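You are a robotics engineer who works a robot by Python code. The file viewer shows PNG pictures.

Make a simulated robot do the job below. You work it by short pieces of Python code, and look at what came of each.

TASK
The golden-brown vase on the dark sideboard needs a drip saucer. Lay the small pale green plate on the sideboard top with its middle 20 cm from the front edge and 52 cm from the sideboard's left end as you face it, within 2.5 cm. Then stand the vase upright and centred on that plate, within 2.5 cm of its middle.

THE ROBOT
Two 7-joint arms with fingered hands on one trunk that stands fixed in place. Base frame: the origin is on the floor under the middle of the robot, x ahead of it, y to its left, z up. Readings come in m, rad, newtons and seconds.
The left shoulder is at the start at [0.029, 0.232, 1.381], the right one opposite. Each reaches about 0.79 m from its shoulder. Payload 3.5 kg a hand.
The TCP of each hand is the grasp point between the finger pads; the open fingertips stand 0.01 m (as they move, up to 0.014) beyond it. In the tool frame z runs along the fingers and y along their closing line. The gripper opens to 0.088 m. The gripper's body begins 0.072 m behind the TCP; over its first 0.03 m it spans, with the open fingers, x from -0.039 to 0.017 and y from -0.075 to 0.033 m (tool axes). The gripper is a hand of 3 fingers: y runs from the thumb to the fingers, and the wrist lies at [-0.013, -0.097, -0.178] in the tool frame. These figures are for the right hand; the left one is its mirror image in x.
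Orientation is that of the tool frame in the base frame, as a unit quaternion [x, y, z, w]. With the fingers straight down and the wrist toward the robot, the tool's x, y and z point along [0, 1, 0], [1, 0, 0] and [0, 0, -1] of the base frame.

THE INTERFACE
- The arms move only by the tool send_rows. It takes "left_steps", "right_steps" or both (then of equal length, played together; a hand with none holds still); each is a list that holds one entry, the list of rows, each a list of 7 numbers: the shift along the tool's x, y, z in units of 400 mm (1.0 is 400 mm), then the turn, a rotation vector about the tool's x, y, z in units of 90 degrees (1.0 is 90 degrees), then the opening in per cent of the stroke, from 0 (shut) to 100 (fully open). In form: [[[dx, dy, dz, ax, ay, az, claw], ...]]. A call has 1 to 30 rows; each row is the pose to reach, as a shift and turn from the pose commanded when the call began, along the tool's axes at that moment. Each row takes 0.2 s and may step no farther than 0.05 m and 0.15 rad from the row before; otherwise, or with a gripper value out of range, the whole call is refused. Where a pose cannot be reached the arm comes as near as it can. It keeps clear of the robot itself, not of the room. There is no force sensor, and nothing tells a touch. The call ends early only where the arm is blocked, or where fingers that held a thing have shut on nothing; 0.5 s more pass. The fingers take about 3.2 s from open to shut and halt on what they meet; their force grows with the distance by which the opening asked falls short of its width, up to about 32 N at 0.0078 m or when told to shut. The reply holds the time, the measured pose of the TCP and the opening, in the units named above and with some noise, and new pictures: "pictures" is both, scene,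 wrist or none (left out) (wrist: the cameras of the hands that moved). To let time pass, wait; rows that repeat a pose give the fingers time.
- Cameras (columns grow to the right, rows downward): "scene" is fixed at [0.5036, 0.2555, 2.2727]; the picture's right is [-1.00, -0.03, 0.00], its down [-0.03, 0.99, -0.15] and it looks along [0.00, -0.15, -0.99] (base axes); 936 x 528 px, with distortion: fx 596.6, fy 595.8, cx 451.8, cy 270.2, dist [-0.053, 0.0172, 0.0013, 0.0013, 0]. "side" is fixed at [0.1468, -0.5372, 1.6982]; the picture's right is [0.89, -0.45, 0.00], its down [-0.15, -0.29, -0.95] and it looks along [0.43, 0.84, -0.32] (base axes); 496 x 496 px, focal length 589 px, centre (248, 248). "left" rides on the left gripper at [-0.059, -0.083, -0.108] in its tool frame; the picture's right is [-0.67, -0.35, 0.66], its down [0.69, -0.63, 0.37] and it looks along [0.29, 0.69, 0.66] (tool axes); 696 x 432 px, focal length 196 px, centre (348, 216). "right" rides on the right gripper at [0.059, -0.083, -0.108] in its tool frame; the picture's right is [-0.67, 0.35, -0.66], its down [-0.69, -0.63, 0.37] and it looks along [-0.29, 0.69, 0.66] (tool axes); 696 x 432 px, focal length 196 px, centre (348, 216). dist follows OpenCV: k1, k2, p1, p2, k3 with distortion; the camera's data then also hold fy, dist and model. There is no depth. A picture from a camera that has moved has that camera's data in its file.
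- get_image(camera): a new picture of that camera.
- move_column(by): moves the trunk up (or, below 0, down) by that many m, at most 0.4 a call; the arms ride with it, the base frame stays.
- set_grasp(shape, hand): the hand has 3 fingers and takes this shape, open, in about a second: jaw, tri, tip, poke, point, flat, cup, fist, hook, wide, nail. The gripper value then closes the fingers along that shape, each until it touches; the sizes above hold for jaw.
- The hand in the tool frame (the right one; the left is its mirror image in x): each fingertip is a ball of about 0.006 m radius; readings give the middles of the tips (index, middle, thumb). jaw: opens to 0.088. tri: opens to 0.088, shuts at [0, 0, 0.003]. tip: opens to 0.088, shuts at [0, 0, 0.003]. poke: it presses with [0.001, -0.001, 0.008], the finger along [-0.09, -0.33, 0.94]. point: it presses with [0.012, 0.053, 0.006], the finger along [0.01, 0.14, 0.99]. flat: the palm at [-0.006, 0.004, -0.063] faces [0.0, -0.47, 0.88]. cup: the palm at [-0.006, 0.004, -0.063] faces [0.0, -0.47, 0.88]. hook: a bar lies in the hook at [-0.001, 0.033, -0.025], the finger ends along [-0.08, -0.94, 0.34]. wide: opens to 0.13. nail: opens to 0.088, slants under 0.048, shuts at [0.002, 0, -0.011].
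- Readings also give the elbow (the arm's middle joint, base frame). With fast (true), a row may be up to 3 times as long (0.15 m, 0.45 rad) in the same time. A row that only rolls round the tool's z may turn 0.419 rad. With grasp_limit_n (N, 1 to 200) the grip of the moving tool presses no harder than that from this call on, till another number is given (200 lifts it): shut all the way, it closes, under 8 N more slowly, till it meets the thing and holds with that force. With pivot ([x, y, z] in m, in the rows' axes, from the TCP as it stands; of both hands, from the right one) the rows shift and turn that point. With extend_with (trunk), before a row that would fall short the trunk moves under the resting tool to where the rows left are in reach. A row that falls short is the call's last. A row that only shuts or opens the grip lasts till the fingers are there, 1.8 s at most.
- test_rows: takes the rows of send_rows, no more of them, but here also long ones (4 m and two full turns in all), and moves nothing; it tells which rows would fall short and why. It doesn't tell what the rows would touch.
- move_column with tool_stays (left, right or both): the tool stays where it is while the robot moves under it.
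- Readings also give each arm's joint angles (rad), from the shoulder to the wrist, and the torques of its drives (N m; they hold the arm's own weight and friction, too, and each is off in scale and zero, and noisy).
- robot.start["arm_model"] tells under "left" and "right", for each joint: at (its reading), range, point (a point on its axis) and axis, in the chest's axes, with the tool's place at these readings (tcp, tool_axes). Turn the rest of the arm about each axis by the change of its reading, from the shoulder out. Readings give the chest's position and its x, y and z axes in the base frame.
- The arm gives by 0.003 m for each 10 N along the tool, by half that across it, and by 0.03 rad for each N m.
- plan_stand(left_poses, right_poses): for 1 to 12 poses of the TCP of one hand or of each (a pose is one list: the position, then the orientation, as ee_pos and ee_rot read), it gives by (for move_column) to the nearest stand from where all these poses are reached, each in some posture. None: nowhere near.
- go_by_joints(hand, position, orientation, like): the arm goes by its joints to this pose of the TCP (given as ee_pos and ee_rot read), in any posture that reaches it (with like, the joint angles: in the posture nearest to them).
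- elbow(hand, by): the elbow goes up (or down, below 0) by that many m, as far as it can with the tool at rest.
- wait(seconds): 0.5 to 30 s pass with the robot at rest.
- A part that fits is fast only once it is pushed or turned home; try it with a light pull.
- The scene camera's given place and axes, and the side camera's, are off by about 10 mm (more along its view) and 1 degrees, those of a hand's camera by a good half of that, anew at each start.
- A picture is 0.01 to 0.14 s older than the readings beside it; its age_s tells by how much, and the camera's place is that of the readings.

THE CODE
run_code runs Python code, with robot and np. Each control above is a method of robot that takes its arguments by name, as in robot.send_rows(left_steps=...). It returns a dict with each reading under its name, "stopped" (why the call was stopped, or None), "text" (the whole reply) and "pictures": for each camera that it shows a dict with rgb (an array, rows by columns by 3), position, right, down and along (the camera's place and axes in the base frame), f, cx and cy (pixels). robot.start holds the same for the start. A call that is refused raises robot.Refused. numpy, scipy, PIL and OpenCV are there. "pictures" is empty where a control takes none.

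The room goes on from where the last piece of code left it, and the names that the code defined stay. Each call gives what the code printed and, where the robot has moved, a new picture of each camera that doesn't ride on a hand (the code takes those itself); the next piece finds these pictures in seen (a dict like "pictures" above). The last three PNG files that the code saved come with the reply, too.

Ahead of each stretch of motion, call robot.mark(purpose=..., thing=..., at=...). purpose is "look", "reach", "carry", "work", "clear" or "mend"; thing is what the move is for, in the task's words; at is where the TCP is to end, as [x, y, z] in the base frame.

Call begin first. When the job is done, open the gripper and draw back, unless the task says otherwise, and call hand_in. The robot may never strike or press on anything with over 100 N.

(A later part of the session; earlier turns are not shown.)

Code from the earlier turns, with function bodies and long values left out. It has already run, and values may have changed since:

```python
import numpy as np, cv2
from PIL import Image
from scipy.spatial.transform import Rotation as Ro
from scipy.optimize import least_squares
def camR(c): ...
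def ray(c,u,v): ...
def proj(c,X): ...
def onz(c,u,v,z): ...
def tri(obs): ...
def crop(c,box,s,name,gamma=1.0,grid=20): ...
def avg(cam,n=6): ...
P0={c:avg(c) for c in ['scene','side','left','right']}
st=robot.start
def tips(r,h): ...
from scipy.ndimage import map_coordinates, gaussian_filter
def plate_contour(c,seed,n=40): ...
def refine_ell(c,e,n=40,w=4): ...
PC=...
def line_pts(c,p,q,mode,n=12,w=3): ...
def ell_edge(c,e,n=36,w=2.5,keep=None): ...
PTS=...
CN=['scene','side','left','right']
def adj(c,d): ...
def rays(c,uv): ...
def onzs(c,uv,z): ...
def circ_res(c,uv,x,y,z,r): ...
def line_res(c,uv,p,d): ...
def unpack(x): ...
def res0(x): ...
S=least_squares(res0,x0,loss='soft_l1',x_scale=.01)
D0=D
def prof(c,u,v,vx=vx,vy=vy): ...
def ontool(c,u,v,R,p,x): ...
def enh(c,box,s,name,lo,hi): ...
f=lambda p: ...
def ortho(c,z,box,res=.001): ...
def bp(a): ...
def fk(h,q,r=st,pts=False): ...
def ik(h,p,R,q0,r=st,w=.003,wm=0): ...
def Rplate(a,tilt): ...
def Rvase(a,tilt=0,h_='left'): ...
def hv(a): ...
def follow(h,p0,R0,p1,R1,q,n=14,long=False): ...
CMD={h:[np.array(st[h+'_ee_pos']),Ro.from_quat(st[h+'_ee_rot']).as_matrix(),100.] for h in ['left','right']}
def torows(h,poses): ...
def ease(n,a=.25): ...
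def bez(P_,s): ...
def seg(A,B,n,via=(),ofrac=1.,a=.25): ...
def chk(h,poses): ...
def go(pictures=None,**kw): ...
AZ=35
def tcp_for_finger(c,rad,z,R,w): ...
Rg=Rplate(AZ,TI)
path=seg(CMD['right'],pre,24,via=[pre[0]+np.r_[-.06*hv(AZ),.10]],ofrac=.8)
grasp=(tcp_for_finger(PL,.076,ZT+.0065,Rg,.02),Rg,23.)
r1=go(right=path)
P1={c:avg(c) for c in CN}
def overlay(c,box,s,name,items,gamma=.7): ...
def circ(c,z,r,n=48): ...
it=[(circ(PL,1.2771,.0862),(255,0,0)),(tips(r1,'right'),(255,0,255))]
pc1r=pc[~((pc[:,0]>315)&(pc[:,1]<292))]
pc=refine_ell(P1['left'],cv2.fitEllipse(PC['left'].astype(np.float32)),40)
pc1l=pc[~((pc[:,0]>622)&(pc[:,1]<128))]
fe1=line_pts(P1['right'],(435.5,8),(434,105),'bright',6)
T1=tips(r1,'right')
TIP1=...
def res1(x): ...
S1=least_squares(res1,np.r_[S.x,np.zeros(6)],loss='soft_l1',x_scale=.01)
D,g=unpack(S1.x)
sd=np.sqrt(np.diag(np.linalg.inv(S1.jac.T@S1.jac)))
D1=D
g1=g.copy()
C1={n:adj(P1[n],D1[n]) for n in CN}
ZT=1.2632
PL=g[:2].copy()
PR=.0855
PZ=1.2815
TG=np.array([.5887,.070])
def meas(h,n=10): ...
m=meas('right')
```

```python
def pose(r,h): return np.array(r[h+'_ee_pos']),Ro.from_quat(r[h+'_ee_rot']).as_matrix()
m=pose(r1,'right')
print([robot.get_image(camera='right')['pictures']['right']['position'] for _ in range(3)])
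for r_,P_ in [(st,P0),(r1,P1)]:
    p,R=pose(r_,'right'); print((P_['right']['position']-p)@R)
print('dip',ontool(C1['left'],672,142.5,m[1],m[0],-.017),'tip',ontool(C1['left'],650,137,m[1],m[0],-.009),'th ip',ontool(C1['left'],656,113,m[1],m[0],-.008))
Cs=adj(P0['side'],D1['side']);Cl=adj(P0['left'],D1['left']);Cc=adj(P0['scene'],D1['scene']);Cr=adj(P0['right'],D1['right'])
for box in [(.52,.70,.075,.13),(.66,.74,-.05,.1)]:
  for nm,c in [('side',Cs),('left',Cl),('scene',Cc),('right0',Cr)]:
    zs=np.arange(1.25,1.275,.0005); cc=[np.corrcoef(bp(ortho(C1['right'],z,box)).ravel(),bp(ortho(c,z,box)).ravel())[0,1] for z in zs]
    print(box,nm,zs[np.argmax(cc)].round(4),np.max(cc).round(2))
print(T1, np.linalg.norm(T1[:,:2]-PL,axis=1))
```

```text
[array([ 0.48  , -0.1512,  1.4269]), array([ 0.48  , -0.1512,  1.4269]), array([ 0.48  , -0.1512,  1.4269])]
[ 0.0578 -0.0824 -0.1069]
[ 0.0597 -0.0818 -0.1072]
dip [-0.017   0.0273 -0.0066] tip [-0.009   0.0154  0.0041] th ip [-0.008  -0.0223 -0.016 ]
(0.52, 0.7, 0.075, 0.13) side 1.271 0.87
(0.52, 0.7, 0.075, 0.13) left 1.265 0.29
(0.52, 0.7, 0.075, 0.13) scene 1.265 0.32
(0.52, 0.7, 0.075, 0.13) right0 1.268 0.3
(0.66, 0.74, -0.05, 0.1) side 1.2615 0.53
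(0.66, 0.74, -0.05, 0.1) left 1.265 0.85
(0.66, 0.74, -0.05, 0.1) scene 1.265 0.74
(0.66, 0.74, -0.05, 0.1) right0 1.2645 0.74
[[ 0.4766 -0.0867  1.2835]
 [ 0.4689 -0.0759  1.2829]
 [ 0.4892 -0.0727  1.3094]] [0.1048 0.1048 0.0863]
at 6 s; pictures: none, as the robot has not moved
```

```python
ZT=1.2637
CMD['right']=[m[0].copy(),CMD['right'][1],23.]
def fp(c,rad,z,tilt,w=.02,o=23.):
    R=Rplate(AZ,tilt); return (tcp_for_finger(c,rad,z,R,w),R,o)
way=[(.1035,.0175,36.5),(.101,.0135,39.5),(.097,.009,42.5),(.092,.0068,44),(.086,.0064,44),(.080,.0064,44),(.076,.0064,44),(.075,.0064,44)]
path=[fp(PL,a,ZT+b,t) for a,b,t in way]
print(chk('right',path),path[0][0]-CMD['right'][0])
robot.mark(purpose='reach',thing='small pale green plate',at=[float(v) for v in path[-1][0]])
r2=go(right=path)
def look(r,it,n=3):
    P_={c:avg(c,n) for c in CN}; C={k:adj(P_[k],D1[k]) for k in CN}
    overlay(C['right'],(160,150,480,432),4,'a.png',it,.55)
    overlay(C['left'],(436,60,696,260),5,'b.png',it,.55)
    return C
C2=look(r2,[(circ(PL,PZ,PR),(255,0,0)),(tips(r2,'right'),(255,0,255))])
def fitplate_scene(c,guess,z=PZ,ex=True):
    e=cv2.fitEllipse(proj(c,circ(guess,z,PR)).astype(np.float32)); pc=refine_ell(c,e,60,5)
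    X=onzs(c,pc,z); d=X[:,:2]-guess; k=(d@hv(AZ))>-.075 if ex else np.ones(len(d),bool)
    s=least_squares(lambda p:(np.linalg.norm(X[k,:2]-p[:2],axis=1)-p[2])*1000,[*guess,PR],loss='cauchy'); return s.x
print(fitplate_scene(C1['scene'],PL),fitplate_scene(C2['scene'],PL)); print(tips(r2,'right'))
```

```text
(8, np.float64(0.0068), 0.052) [-0.0006  0.0034 -0.0024]
right t 7.6 stopped None pos [0.4999, -0.0596, 1.2875] err [-0.0039 -0.0012  0.0038] rot err [-0.3   0.15  0.13] open 0.0199
  q [1.56, 0.735, -1.058, 1.587, -2.231, 2.061, -0.131] tau [9.67, 1.98, 4.31, -0.26, -0.39, -0.51, 0.01] elbow [0.3152, -0.3296, 1.4133] tips [[0.0044, 0.0159, 0.0029], [-0.0089, 0.0153, 0.0024], [0.0002, -0.0158, 0.0031]] chest [-0.0285, -0.0005, 1.3533]
[ 0.558  -0.0204  0.0852] [ 0.5579 -0.0205  0.0853]
[[ 0.4951 -0.0684  1.2741]
 [ 0.4875 -0.0575  1.2748]
 [ 0.5108 -0.0521  1.2966]]
at 8 s; pictures: scene, side, a.png, b.png
```

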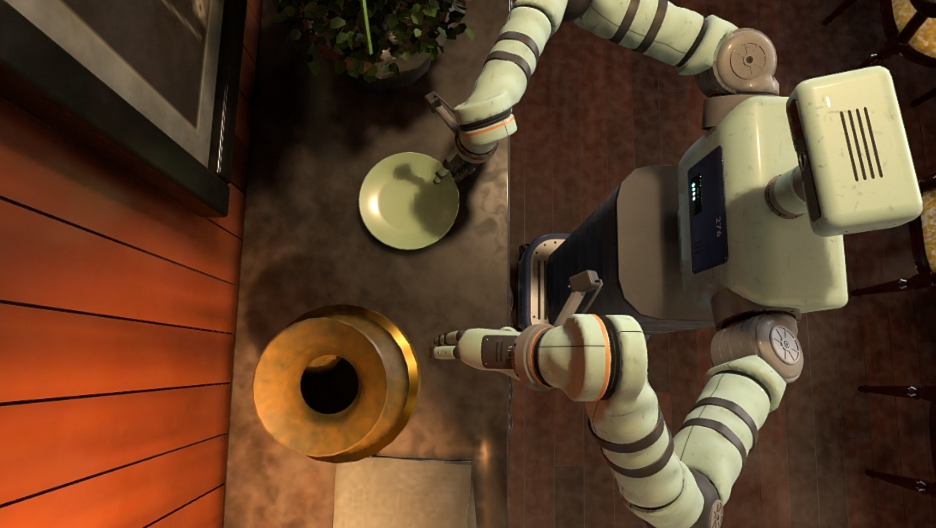

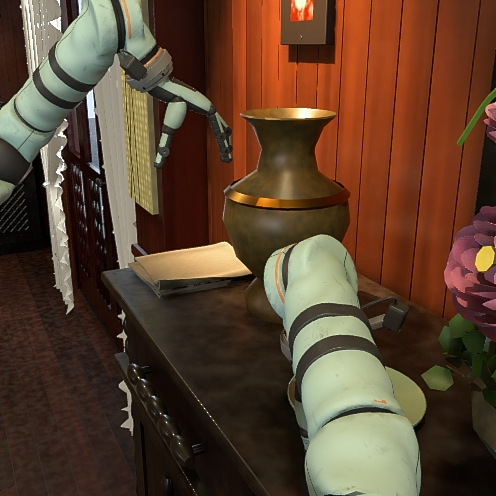

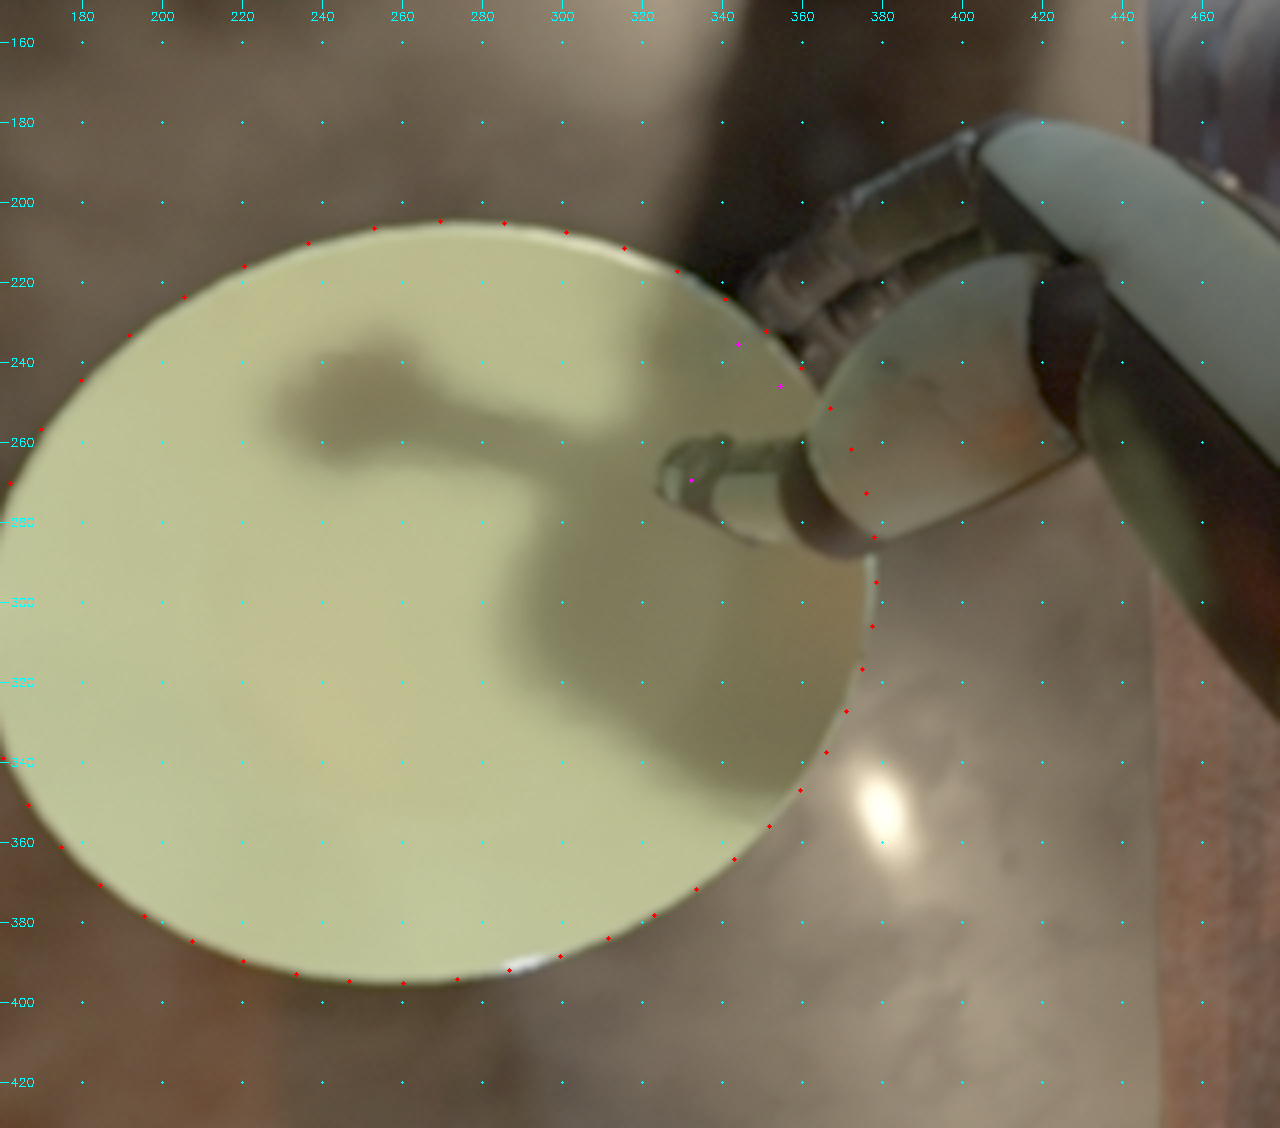

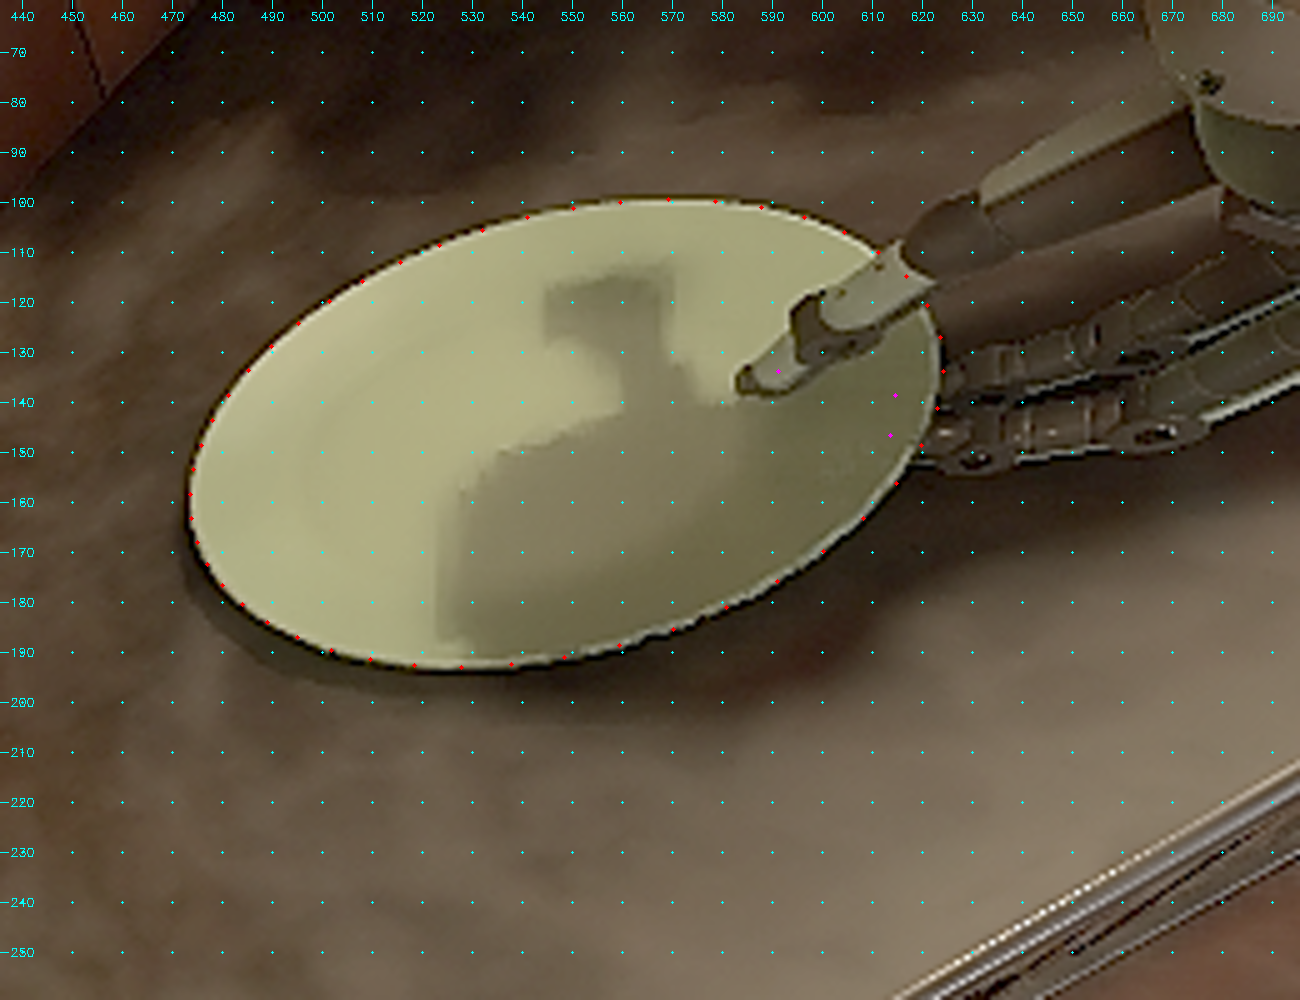

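```python
p,R,_=CMD['right']; G0=(p.copy(),R.copy())
path=[(p+[0,0,dz],R,o) for dz,o in [(.0005,17),(.001,11),(.002,5),(.002,0)]]
robot.mark(purpose='reach',thing='small pale green plate',at=[float(v) for v in path[-1][0]])
r3=go(right=path)
C3=look(r3,[(circ(PL,PZ,PR),(255,0,0)),(tips(r3,'right'),(255,0,255))])
print(fitplate_scene(C3['scene'],PL)); print(tips(r3,'right'))
def circ3(p,n=721):
    t=np.linspace(0,2*np.pi,n); return p[:3]+np.c_[PR*np.cos(t),PR*np.sin(t),0*t]@Ro.from_rotvec([p[3],p[4],0]).as_matrix().T
def cres3(c,uv,p):
    q=proj(c,circ3(p)); D_=((uv[:,None]-q[None,:-1])**2).sum(2); i=D_.argmin(1)
    t=q[i+1]-q[i]; t/=np.linalg.norm(t,axis=1)[:,None]; e=uv-q[i]; return e[:,0]*t[:,1]-e[:,1]*t[:,0]
def fitplate3(C,p0,cams=('scene','left','right'),ex=True):
    p=np.array(p0,float)
    for w in (10,5,3):
        O={}
        for n in cams:
            X=circ3(p,61)[:-1]; q=proj(C[n],X); t=np.roll(q,-1,0)-np.roll(q,1,0); nn=np.c_[t[:,1],-t[:,0]]; nn/=np.linalg.norm(nn,axis=1)[:,None]
            nn*=np.sign(((q-q.mean(0))*nn).sum(1))[:,None]; g_=C[n]['rgb'][...,1].astype(float); s=np.arange(-w,w+.01,.1); o=[]
            for Xi,qi,ni in zip(X,q,nn):
                if ex and (Xi[:2]-p[:2])@hv(AZ)<-.074: continue
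                if not(w<qi[0]<g_.shape[1]-w and w<qi[1]<g_.shape[0]-w): continue
                z=qi+s[:,None]*ni; v=gaussian_filter(map_coordinates(g_,[z[:,1],z[:,0]],order=1),5); o.append(z[np.argmin(np.gradient(v))])
            O[n]=np.array(o)
        s_=least_squares(lambda p:np.concatenate([cres3(C[n],O[n],p) for n in cams]),p,loss='cauchy',x_scale=[.001]*3+[.01]*2); p=s_.x
    nrm=Ro.from_rotvec([p[3],p[4],0]).apply([0,0,1])
    print('plate',p[:3],'far side down deg',np.degrees(np.arcsin(nrm[:2]@hv(AZ))).round(1),'roll',np.degrees(np.arcsin(nrm[:2]@hv(AZ+90))).round(1),'med res',np.median(abs(s_.fun)).round(2)); return p
pp2=fitplate3(C2,[*PL,PZ,0,0]); pp3=fitplate3(C3,[*PL,PZ,0,0])
```

```text
right t 9.1 stopped None pos [0.5044, -0.0576, 1.2862] err [0.0006 0.0008 0.0005] rot err [-0.08 -0.2   0.07] open 0.0084
  q [1.559, 0.735, -1.056, 1.592, -2.236, 2.054, -0.124] tau [12.36, 3.47, 8.21, 0.21, -0.23, -0.28, 0.05] elbow [0.3162, -0.3294, 1.4121] tips [[0.0044, 0.0087, 0.0027], [-0.0082, 0.009, 0.0022], [0.0013, -0.0011, -0.0011]] chest [-0.025, 0.0002, 1.353]
[ 0.5609 -0.0195  0.0855]
[[ 0.5036 -0.0636  1.2781]
 [ 0.4959 -0.0536  1.2782]
 [ 0.5051 -0.0587  1.2878]]
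plate [ 0.5577 -0.0201  1.2814] far side down deg 0.3 roll -0.0 med res 0.21
plate [ 0.5607 -0.0201  1.2827] far side down deg 1.2 roll 0.5 med res 0.29
at 9 s; pictures: scene, side, a.png, b.png
```

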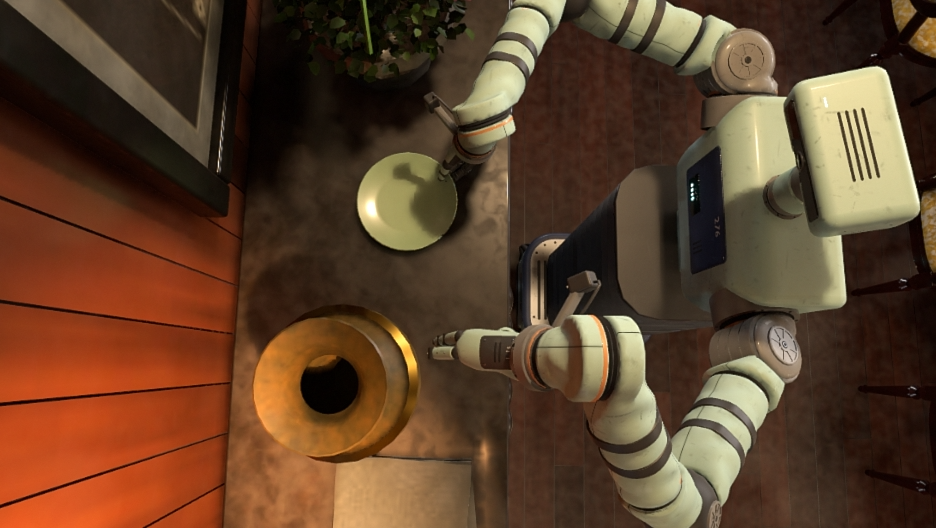

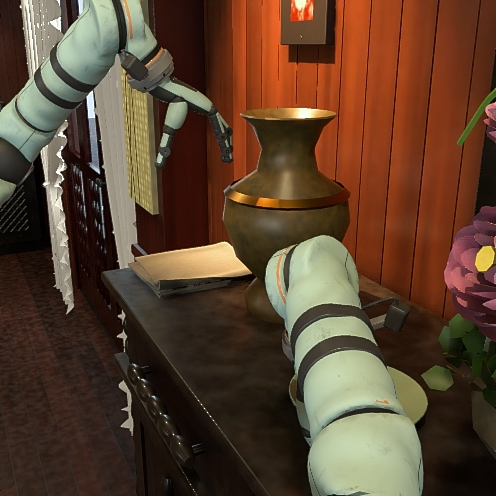

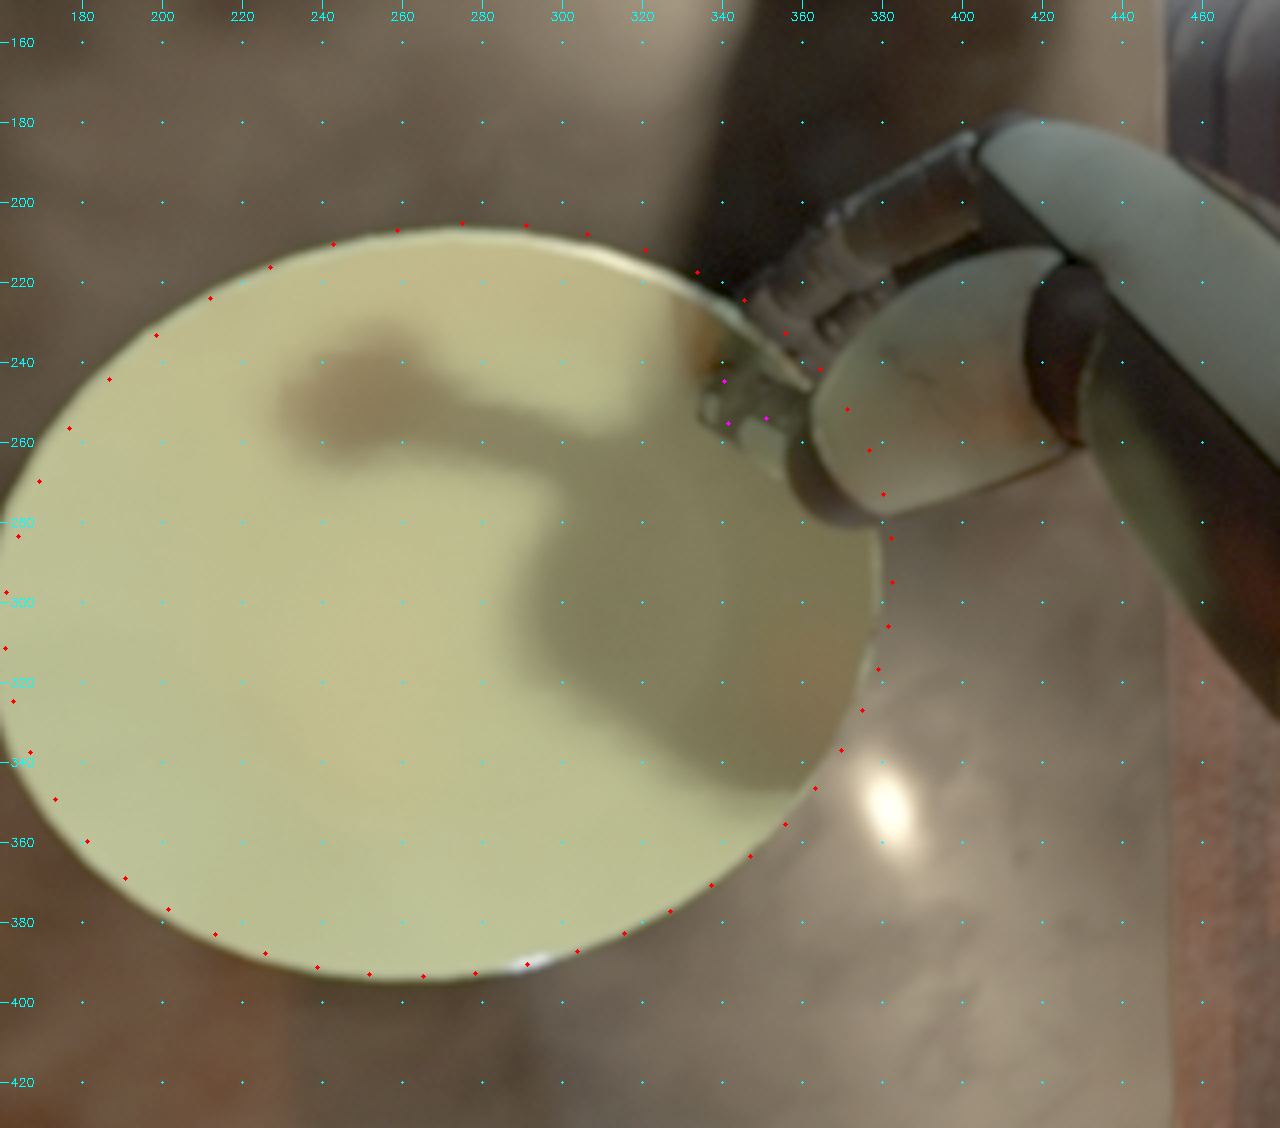

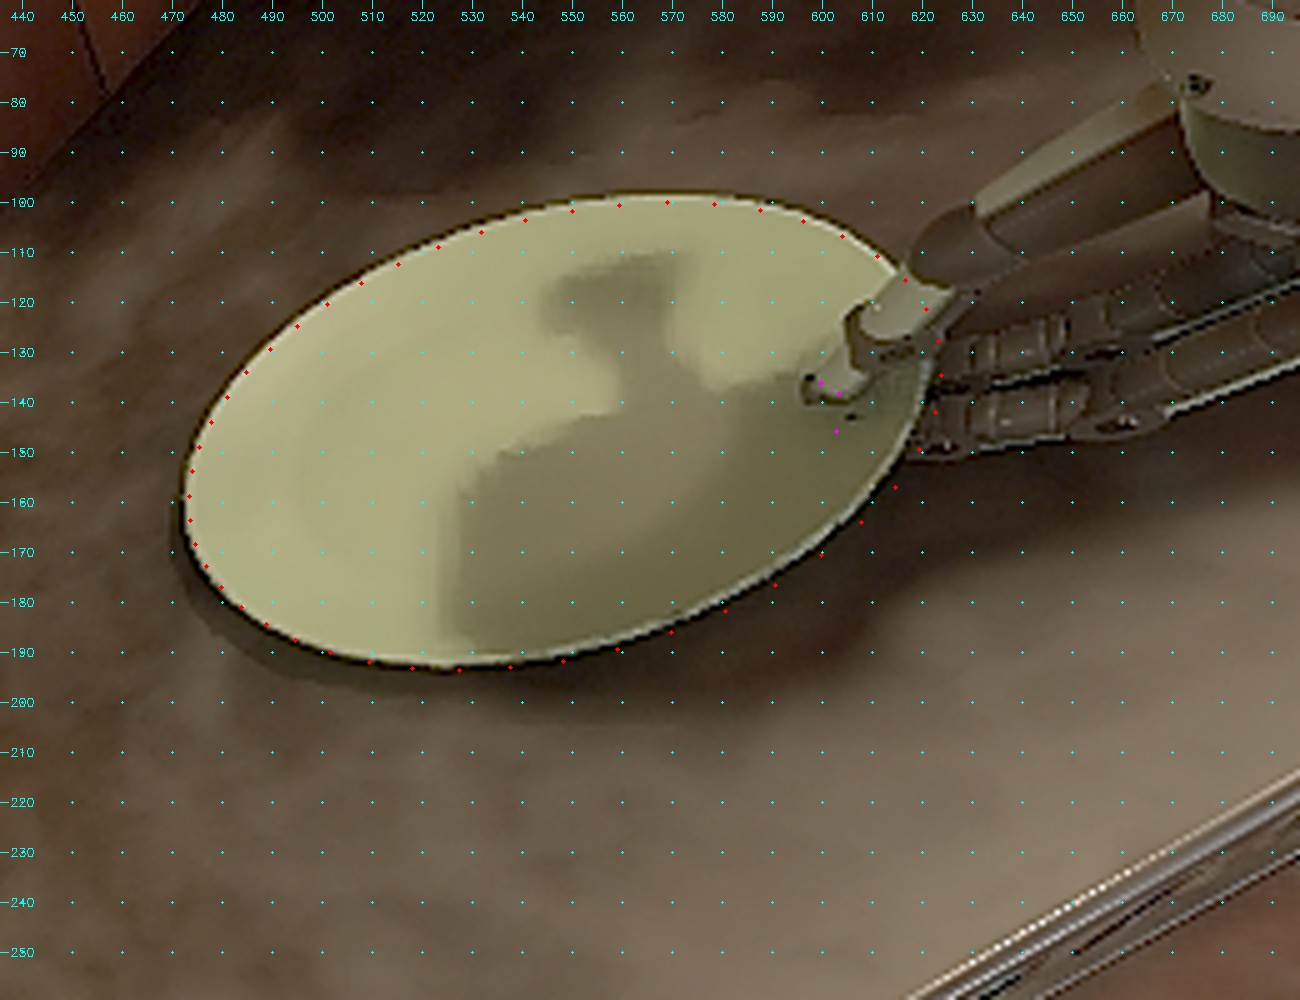

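```python
PG=CMD['right'][0].copy(); off=PG[:2]-pp3[:2]
robot.mark(purpose='carry',thing='small pale green plate',at=[float(v) for v in np.r_[TG+off,PG[2]]])
path=seg(CMD['right'],(PG+[0,0,.028],Rplate(AZ,31),0.),7)
print(chk('right',path))
r4=go(right=path)
C4=look(r4,[(circ(PL,PZ,PR),(255,0,0)),(tips(r4,'right'),(255,0,255))])
print(tips(r4,'right'))
def pguess(c,z,deg): a=np.radians(deg); return [*c,z,*(a*hv(AZ+90))]
pp4=fitplate3(C4,pguess(pp3[:2],PZ+.025,3)); pp4=fitplate3(C4,pp4)
```

```text
(7, np.float64(0.0053), 0.043)
right t 10.8 stopped None pos [0.5042, -0.0571, 1.3147] err [0.0004 0.0013 0.001 ] rot err [-0.23  0.06 -0.04] open 0.0075
  q [1.482, 0.81, -0.932, 1.766, -2.295, 1.923, 0.014] tau [12.44, 3.26, 8.34, 0.03, -0.35, -0.43, 0.03] elbow [0.3074, -0.3601, 1.4022] tips [[0.0045, 0.0074, 0.002], [-0.0089, 0.0079, 0.0019], [0.0015, -0.0025, 0.0005]] chest [-0.025, 0.0001, 1.353]
[[ 0.5051 -0.062   1.3073]
 [ 0.4971 -0.0512  1.3069]
 [ 0.5065 -0.0573  1.3166]]
plate [ 0.5607 -0.0158  1.2945] far side down deg 14.2 roll 2.1 med res 0.34
plate [ 0.5607 -0.0158  1.2945] far side down deg 14.2 roll 2.1 med res 0.37
at 11 s; pictures: scene, side, a.png, b.png
```

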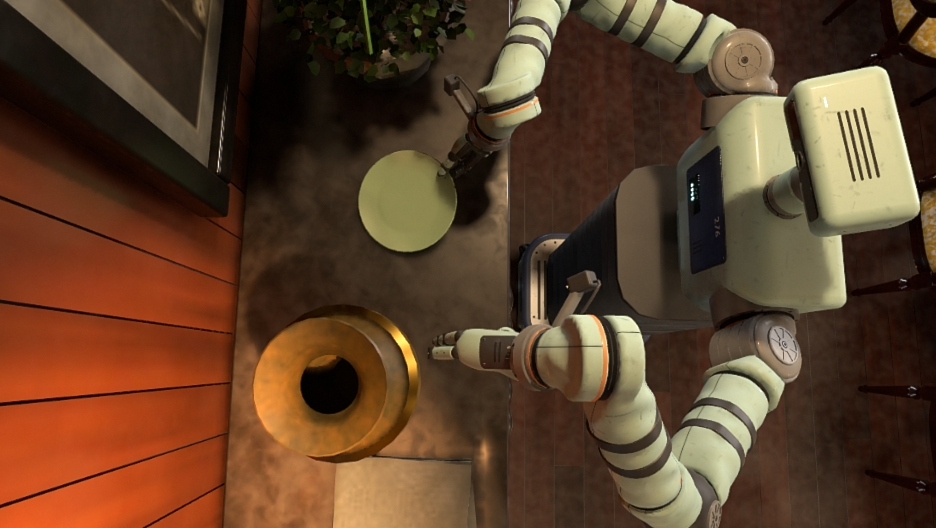

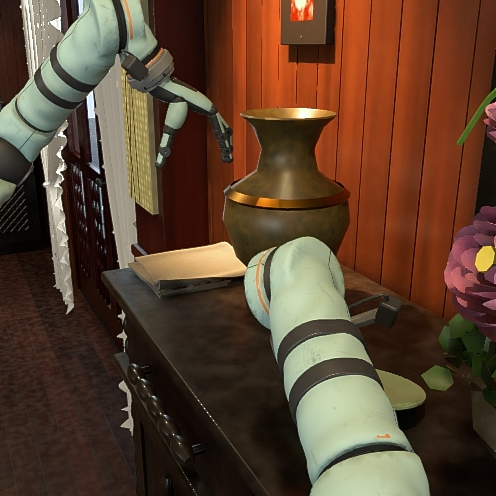

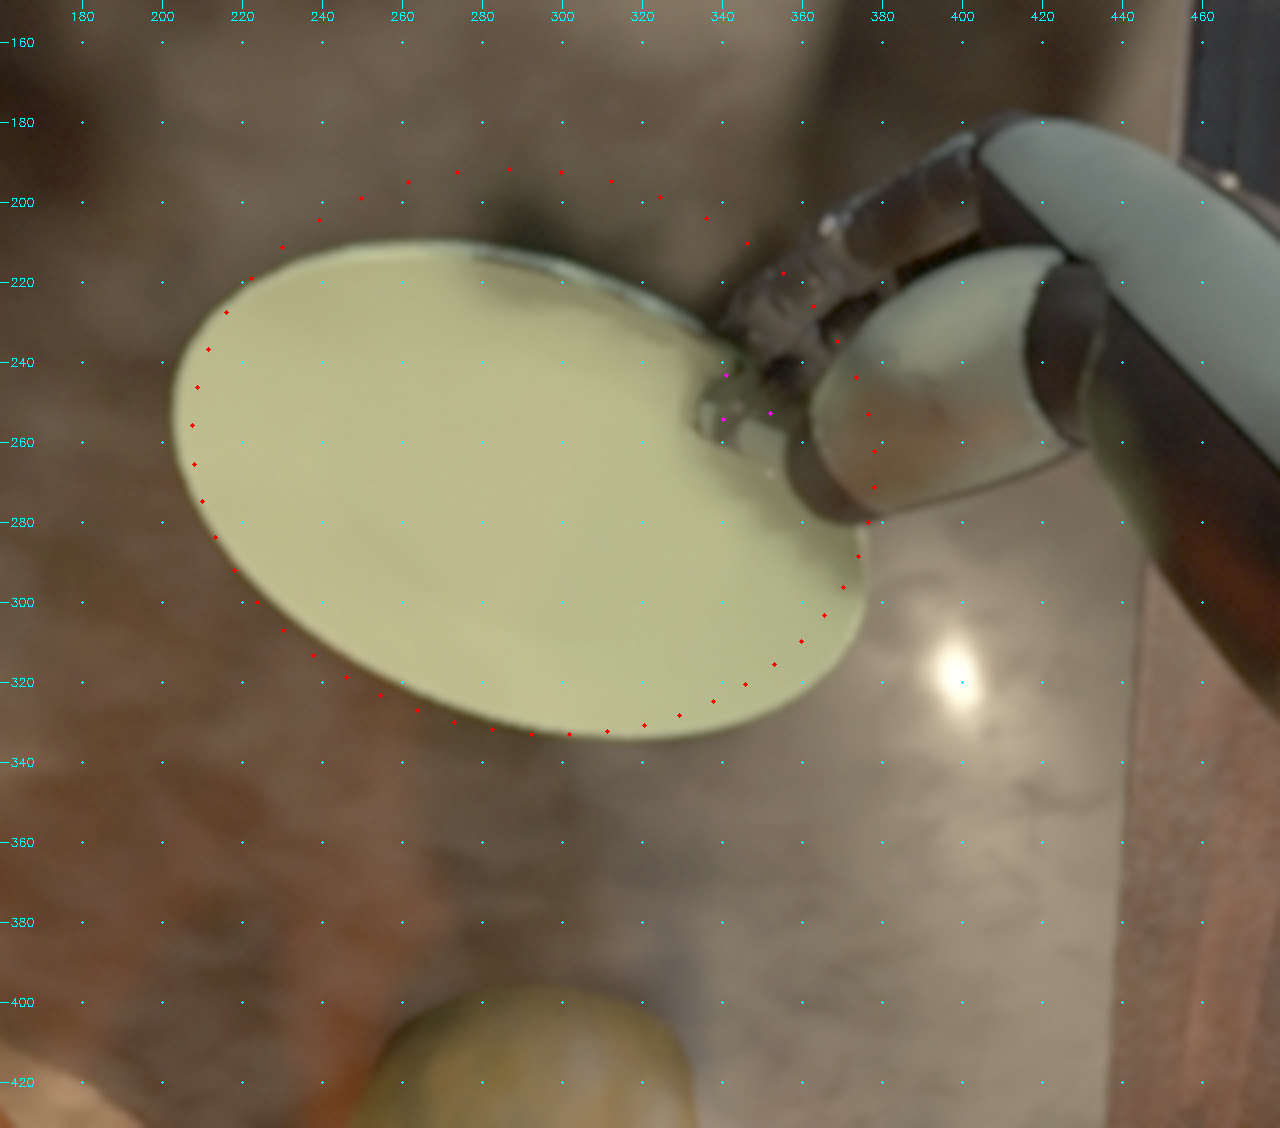

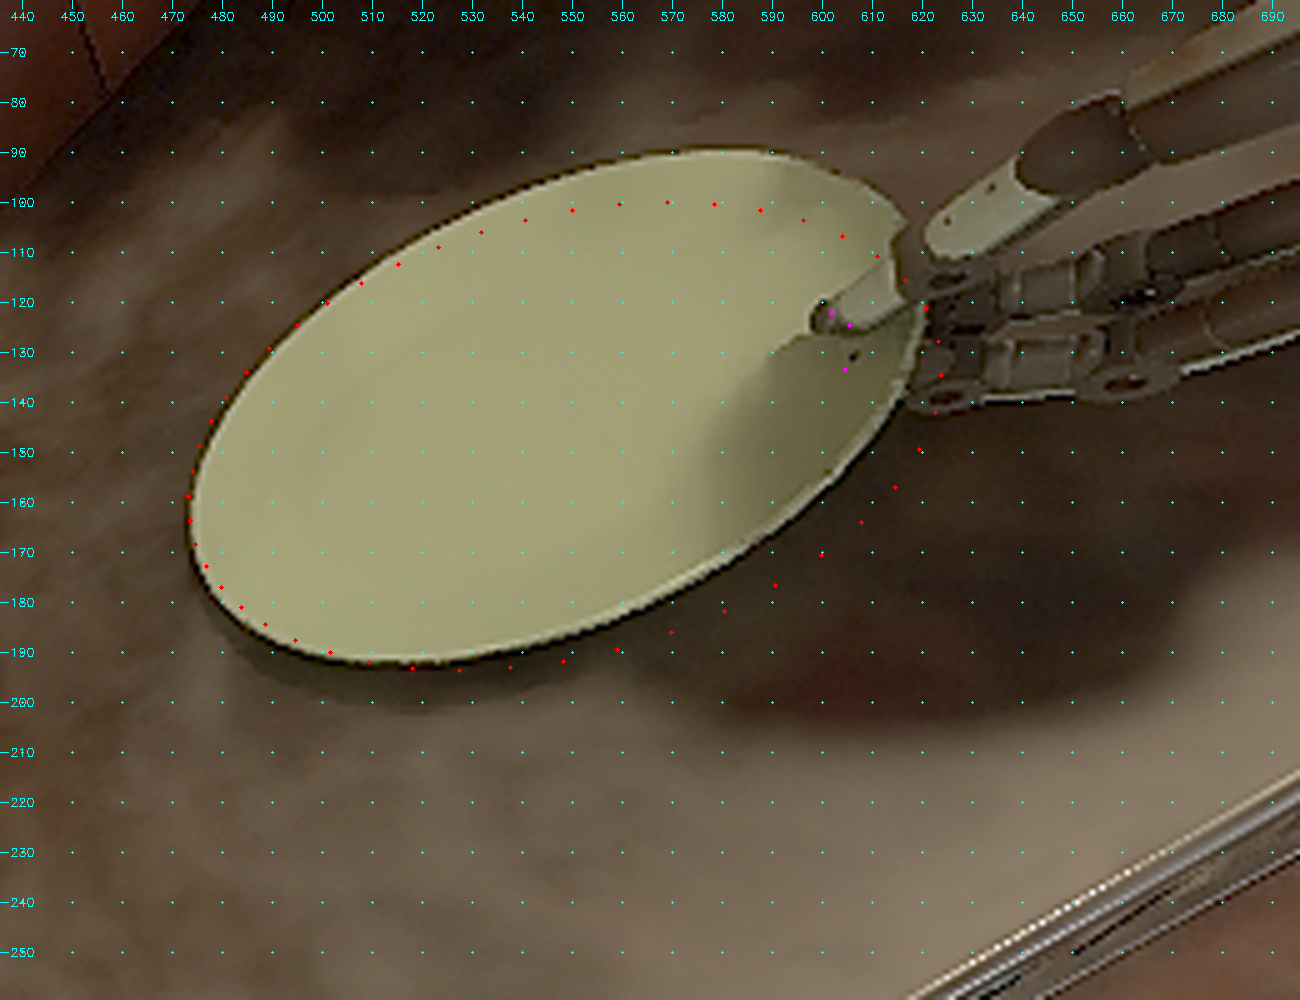

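```python
path=seg(CMD['right'],(PG+[0.001,0.002,.042],Rplate(AZ,3),0.),8)
print(chk('right',path)); t=robot.test_rows(right_steps=[torows('right',path)])['text']; print(t)
if t.startswith('every row'):
    r5=go(right=path)
    C5=look(r5,[(circ(PL,PZ,PR),(255,0,0)),(tips(r5,'right'),(255,0,255))])
    print(tips(r5,'right'))
    pp5=fitplate3(C5,pguess(pp4[:2],PZ+.03,12)); pp5=fitplate3(C5,pp5); print(np.linalg.norm(tips(r5,'right')-pp5[:3],axis=1),np.linalg.norm(tips(r4,'right')-pp4[:3],axis=1))
```

```text
(8, np.float64(0.0024), 0.081)
every row is in reach
right fingertips at the last pose, as now bent (base frame): [[0.509, -0.059, 1.321], [0.5, -0.048, 1.32], [0.505, -0.057, 1.33]]
right t 12.8 stopped None pos [0.5053, -0.0563, 1.3292] err [0.0005 0.0001 0.0015] rot err [-0.    0.19  0.34] open 0.0067
  q [1.173, 0.873, -0.742, 2.091, -2.585, 1.555, 0.29] tau [11.13, 3.49, 8.87, 0.83, -0.9, -1.0, -0.01] elbow [0.2797, -0.4032, 1.3298] tips [[0.0063, 0.0062, 0.0009], [-0.0098, 0.0067, 0.0013], [0.001, -0.0039, 0.0008]] chest [-0.025, 0.0004, 1.3526]
[[ 0.5094 -0.0611  1.3229]
 [ 0.5004 -0.0478  1.3225]
 [ 0.5067 -0.0565  1.333 ]]
plate [ 0.5652 -0.0117  1.3205] far side down deg 6.2 roll -1.6 med res 0.28
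plate [ 0.5652 -0.0117  1.3205] far side down deg 6.3 roll -1.6 med res 0.25
[0.0746 0.0742 0.0748] [0.0735 0.0739 0.0718]
at 13 s; pictures: scene, side, a.png, b.png
```

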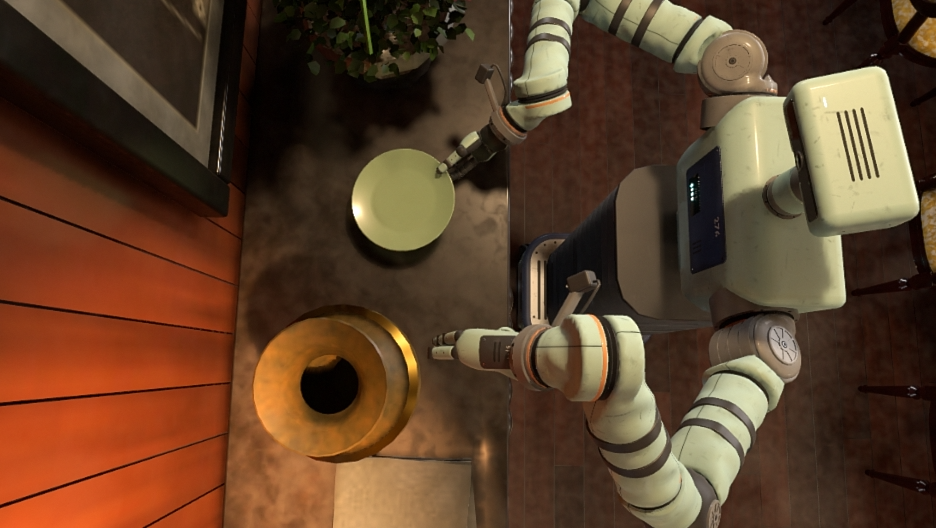

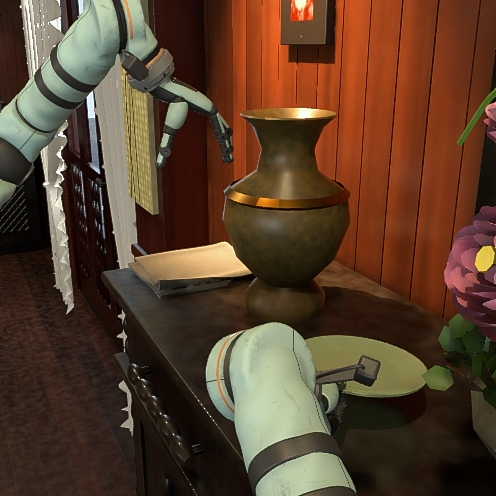

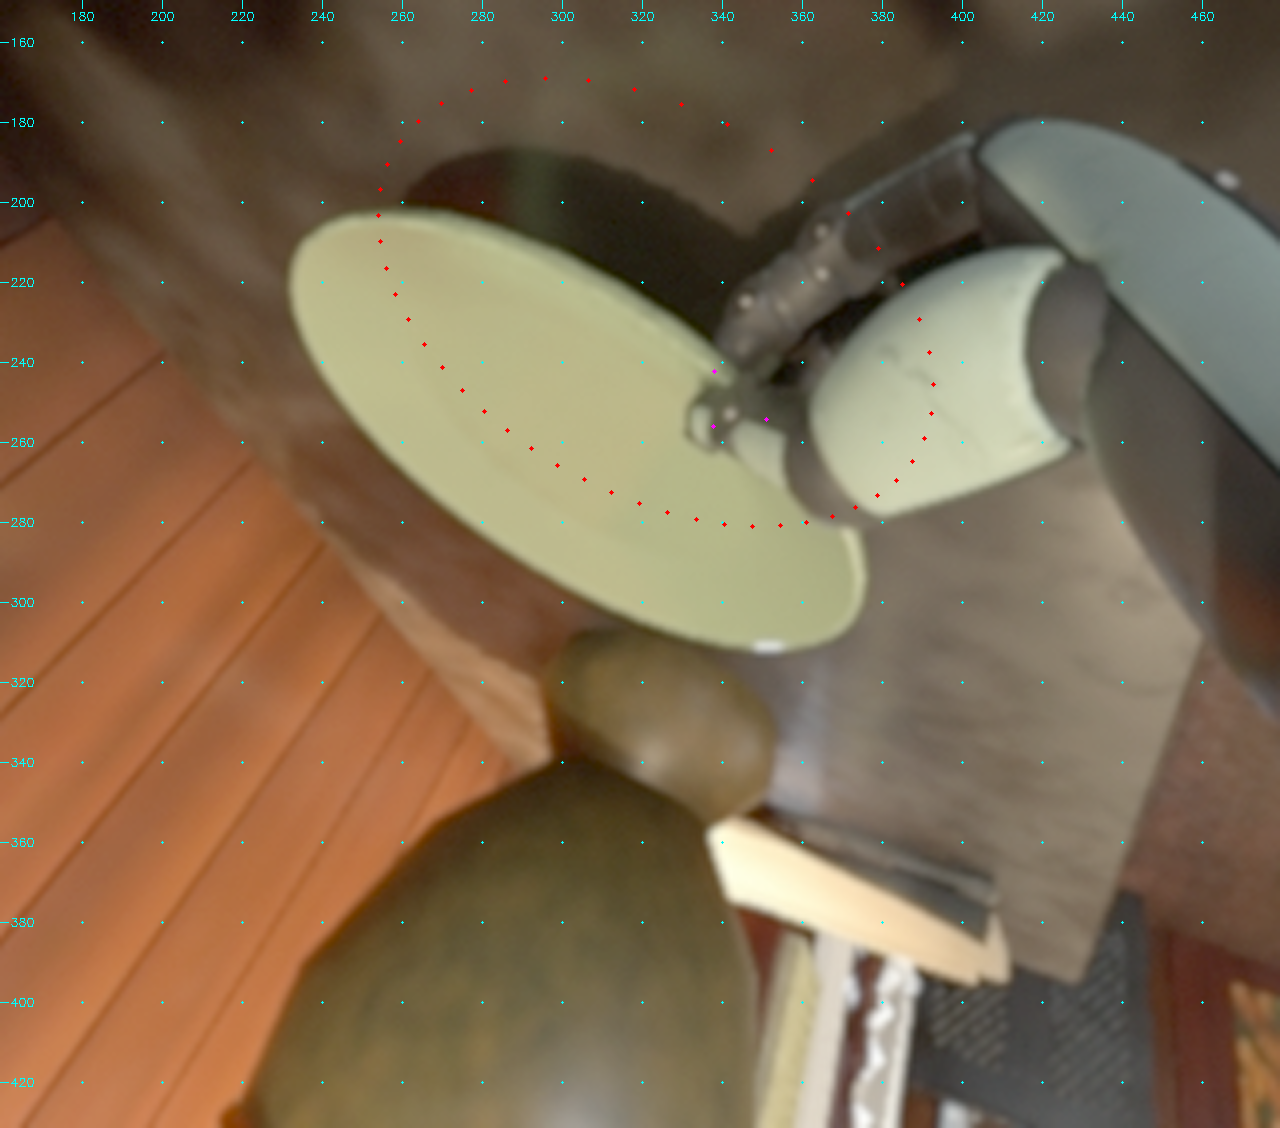

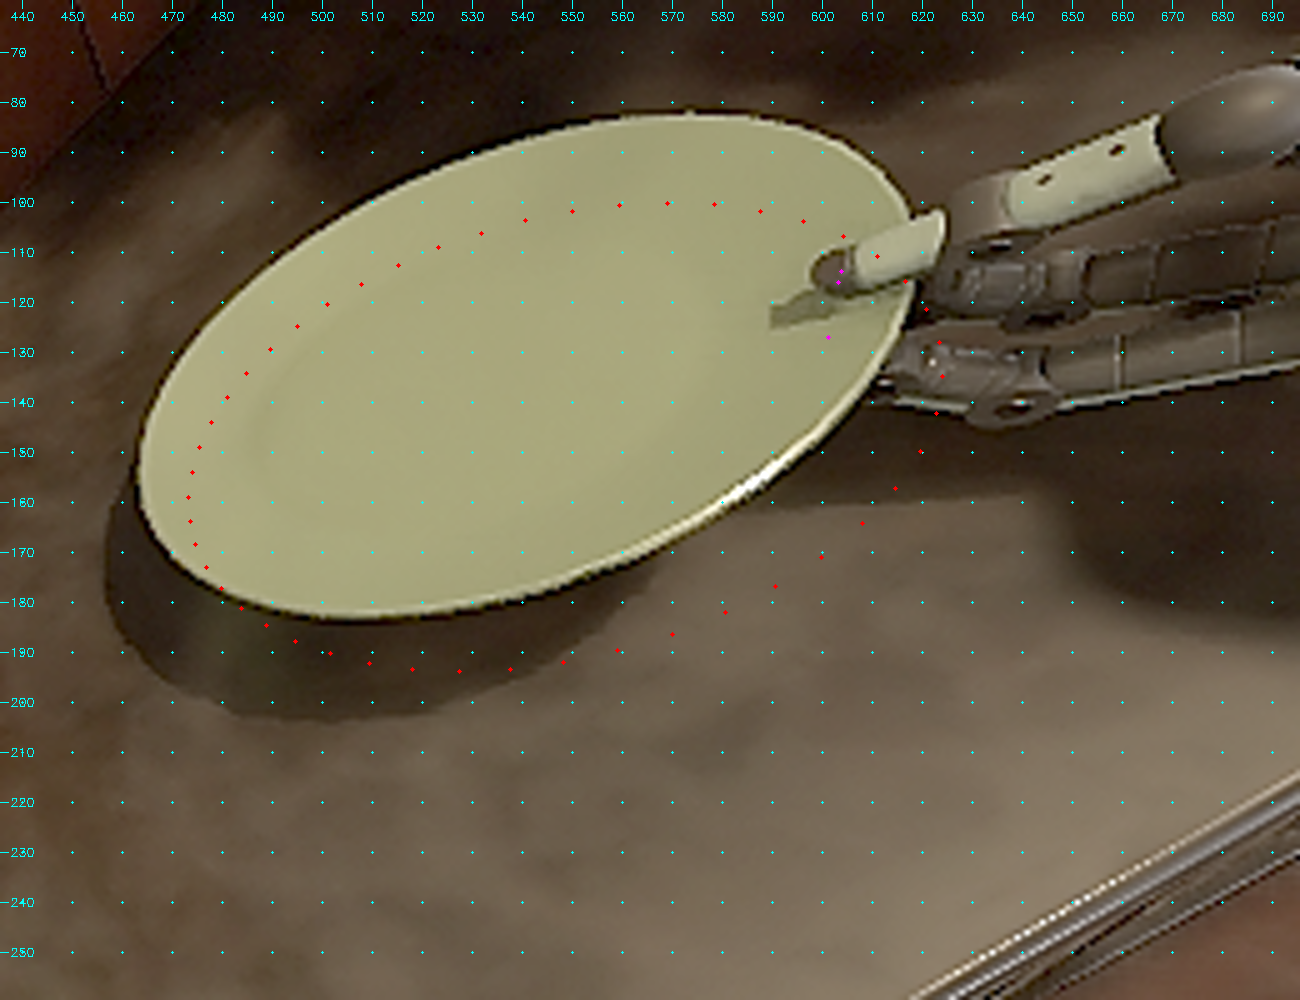

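```python
print('corner check',proj(C5['right'],g1[15:18]))
PT=np.r_[TG-[.055,.041],PG[2]]
A=CMD['right']; B=(PT+[0,0,.022],Rplate(AZ,7),0.)
ss=[.04,.14,.28,.43,.58,.73,.87,1.]
path=[(bez([A[0],np.r_[PT[:2],A[0][2]],B[0]],s),Rplate(AZ,3+4*s*s),0.) for s in ss]
path+=[(PT+[0,0,dz],Rplate(AZ,t),0.) for dz,t in [(.0175,12.5),(.0135,19.5),(.0095,26.5),(.006,33),(.003,38.5),(.001,42),(0,43.5)]]
print(chk('right',path)); t=robot.test_rows(right_steps=[torows('right',path)])['text']; print(t)
if t.startswith('every row'):
    robot.mark(purpose='carry',thing='small pale green plate',at=[float(v) for v in PT])
    r6=go(right=path)
    C6=look(r6,[(circ(TG,PZ,PR),(255,0,0)),(tips(r6,'right'),(255,0,255))])
    print(tips(r6,'right'))
    pp6=fitplate3(C6,pguess(TG,PZ,1)); pp6=fitplate3(C6,pp6); print(np.linalg.norm(tips(r6,'right')-pp6[:3],axis=1))
```

```text
corner check [[427.3507 394.268 ]]
(15, np.float64(0.02), 0.122)
every row is in reach
right fingertips at the last pose, as now bent (base frame): [[0.534, 0.023, 1.281], [0.524, 0.035, 1.281], [0.537, 0.031, 1.289]]
right t 16.2 stopped None pos [0.5333, 0.0298, 1.2864] err [-0.0004  0.0008  0.0007] rot err [-0.08 -0.11  0.09] open 0.0067
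  q [1.689, 0.456, -1.145, 1.237, -2.203, 1.97, -0.124] tau [13.07, 3.58, 7.23, 0.3, -0.31, -0.27, 0.05] elbow [0.329, -0.2375, 1.4265] tips [[0.0057, 0.0079, 0.0017], [-0.0079, 0.0096, 0.0033], [0.0007, 0.0002, -0.0018]] chest [-0.0257, 0.0017, 1.353]
[[0.5331 0.0227 1.2795]
 [0.5253 0.0338 1.2771]
 [0.5325 0.0284 1.2875]]
plate [0.5922 0.0727 1.2818] far side down deg 1.6 roll 0.5 med res 0.39
plate [0.5922 0.0727 1.2818] far side down deg 1.6 roll 0.5 med res 0.39
[0.0774 0.0775 0.0745]
at 16 s; pictures: scene, side, a.png, b.png
```

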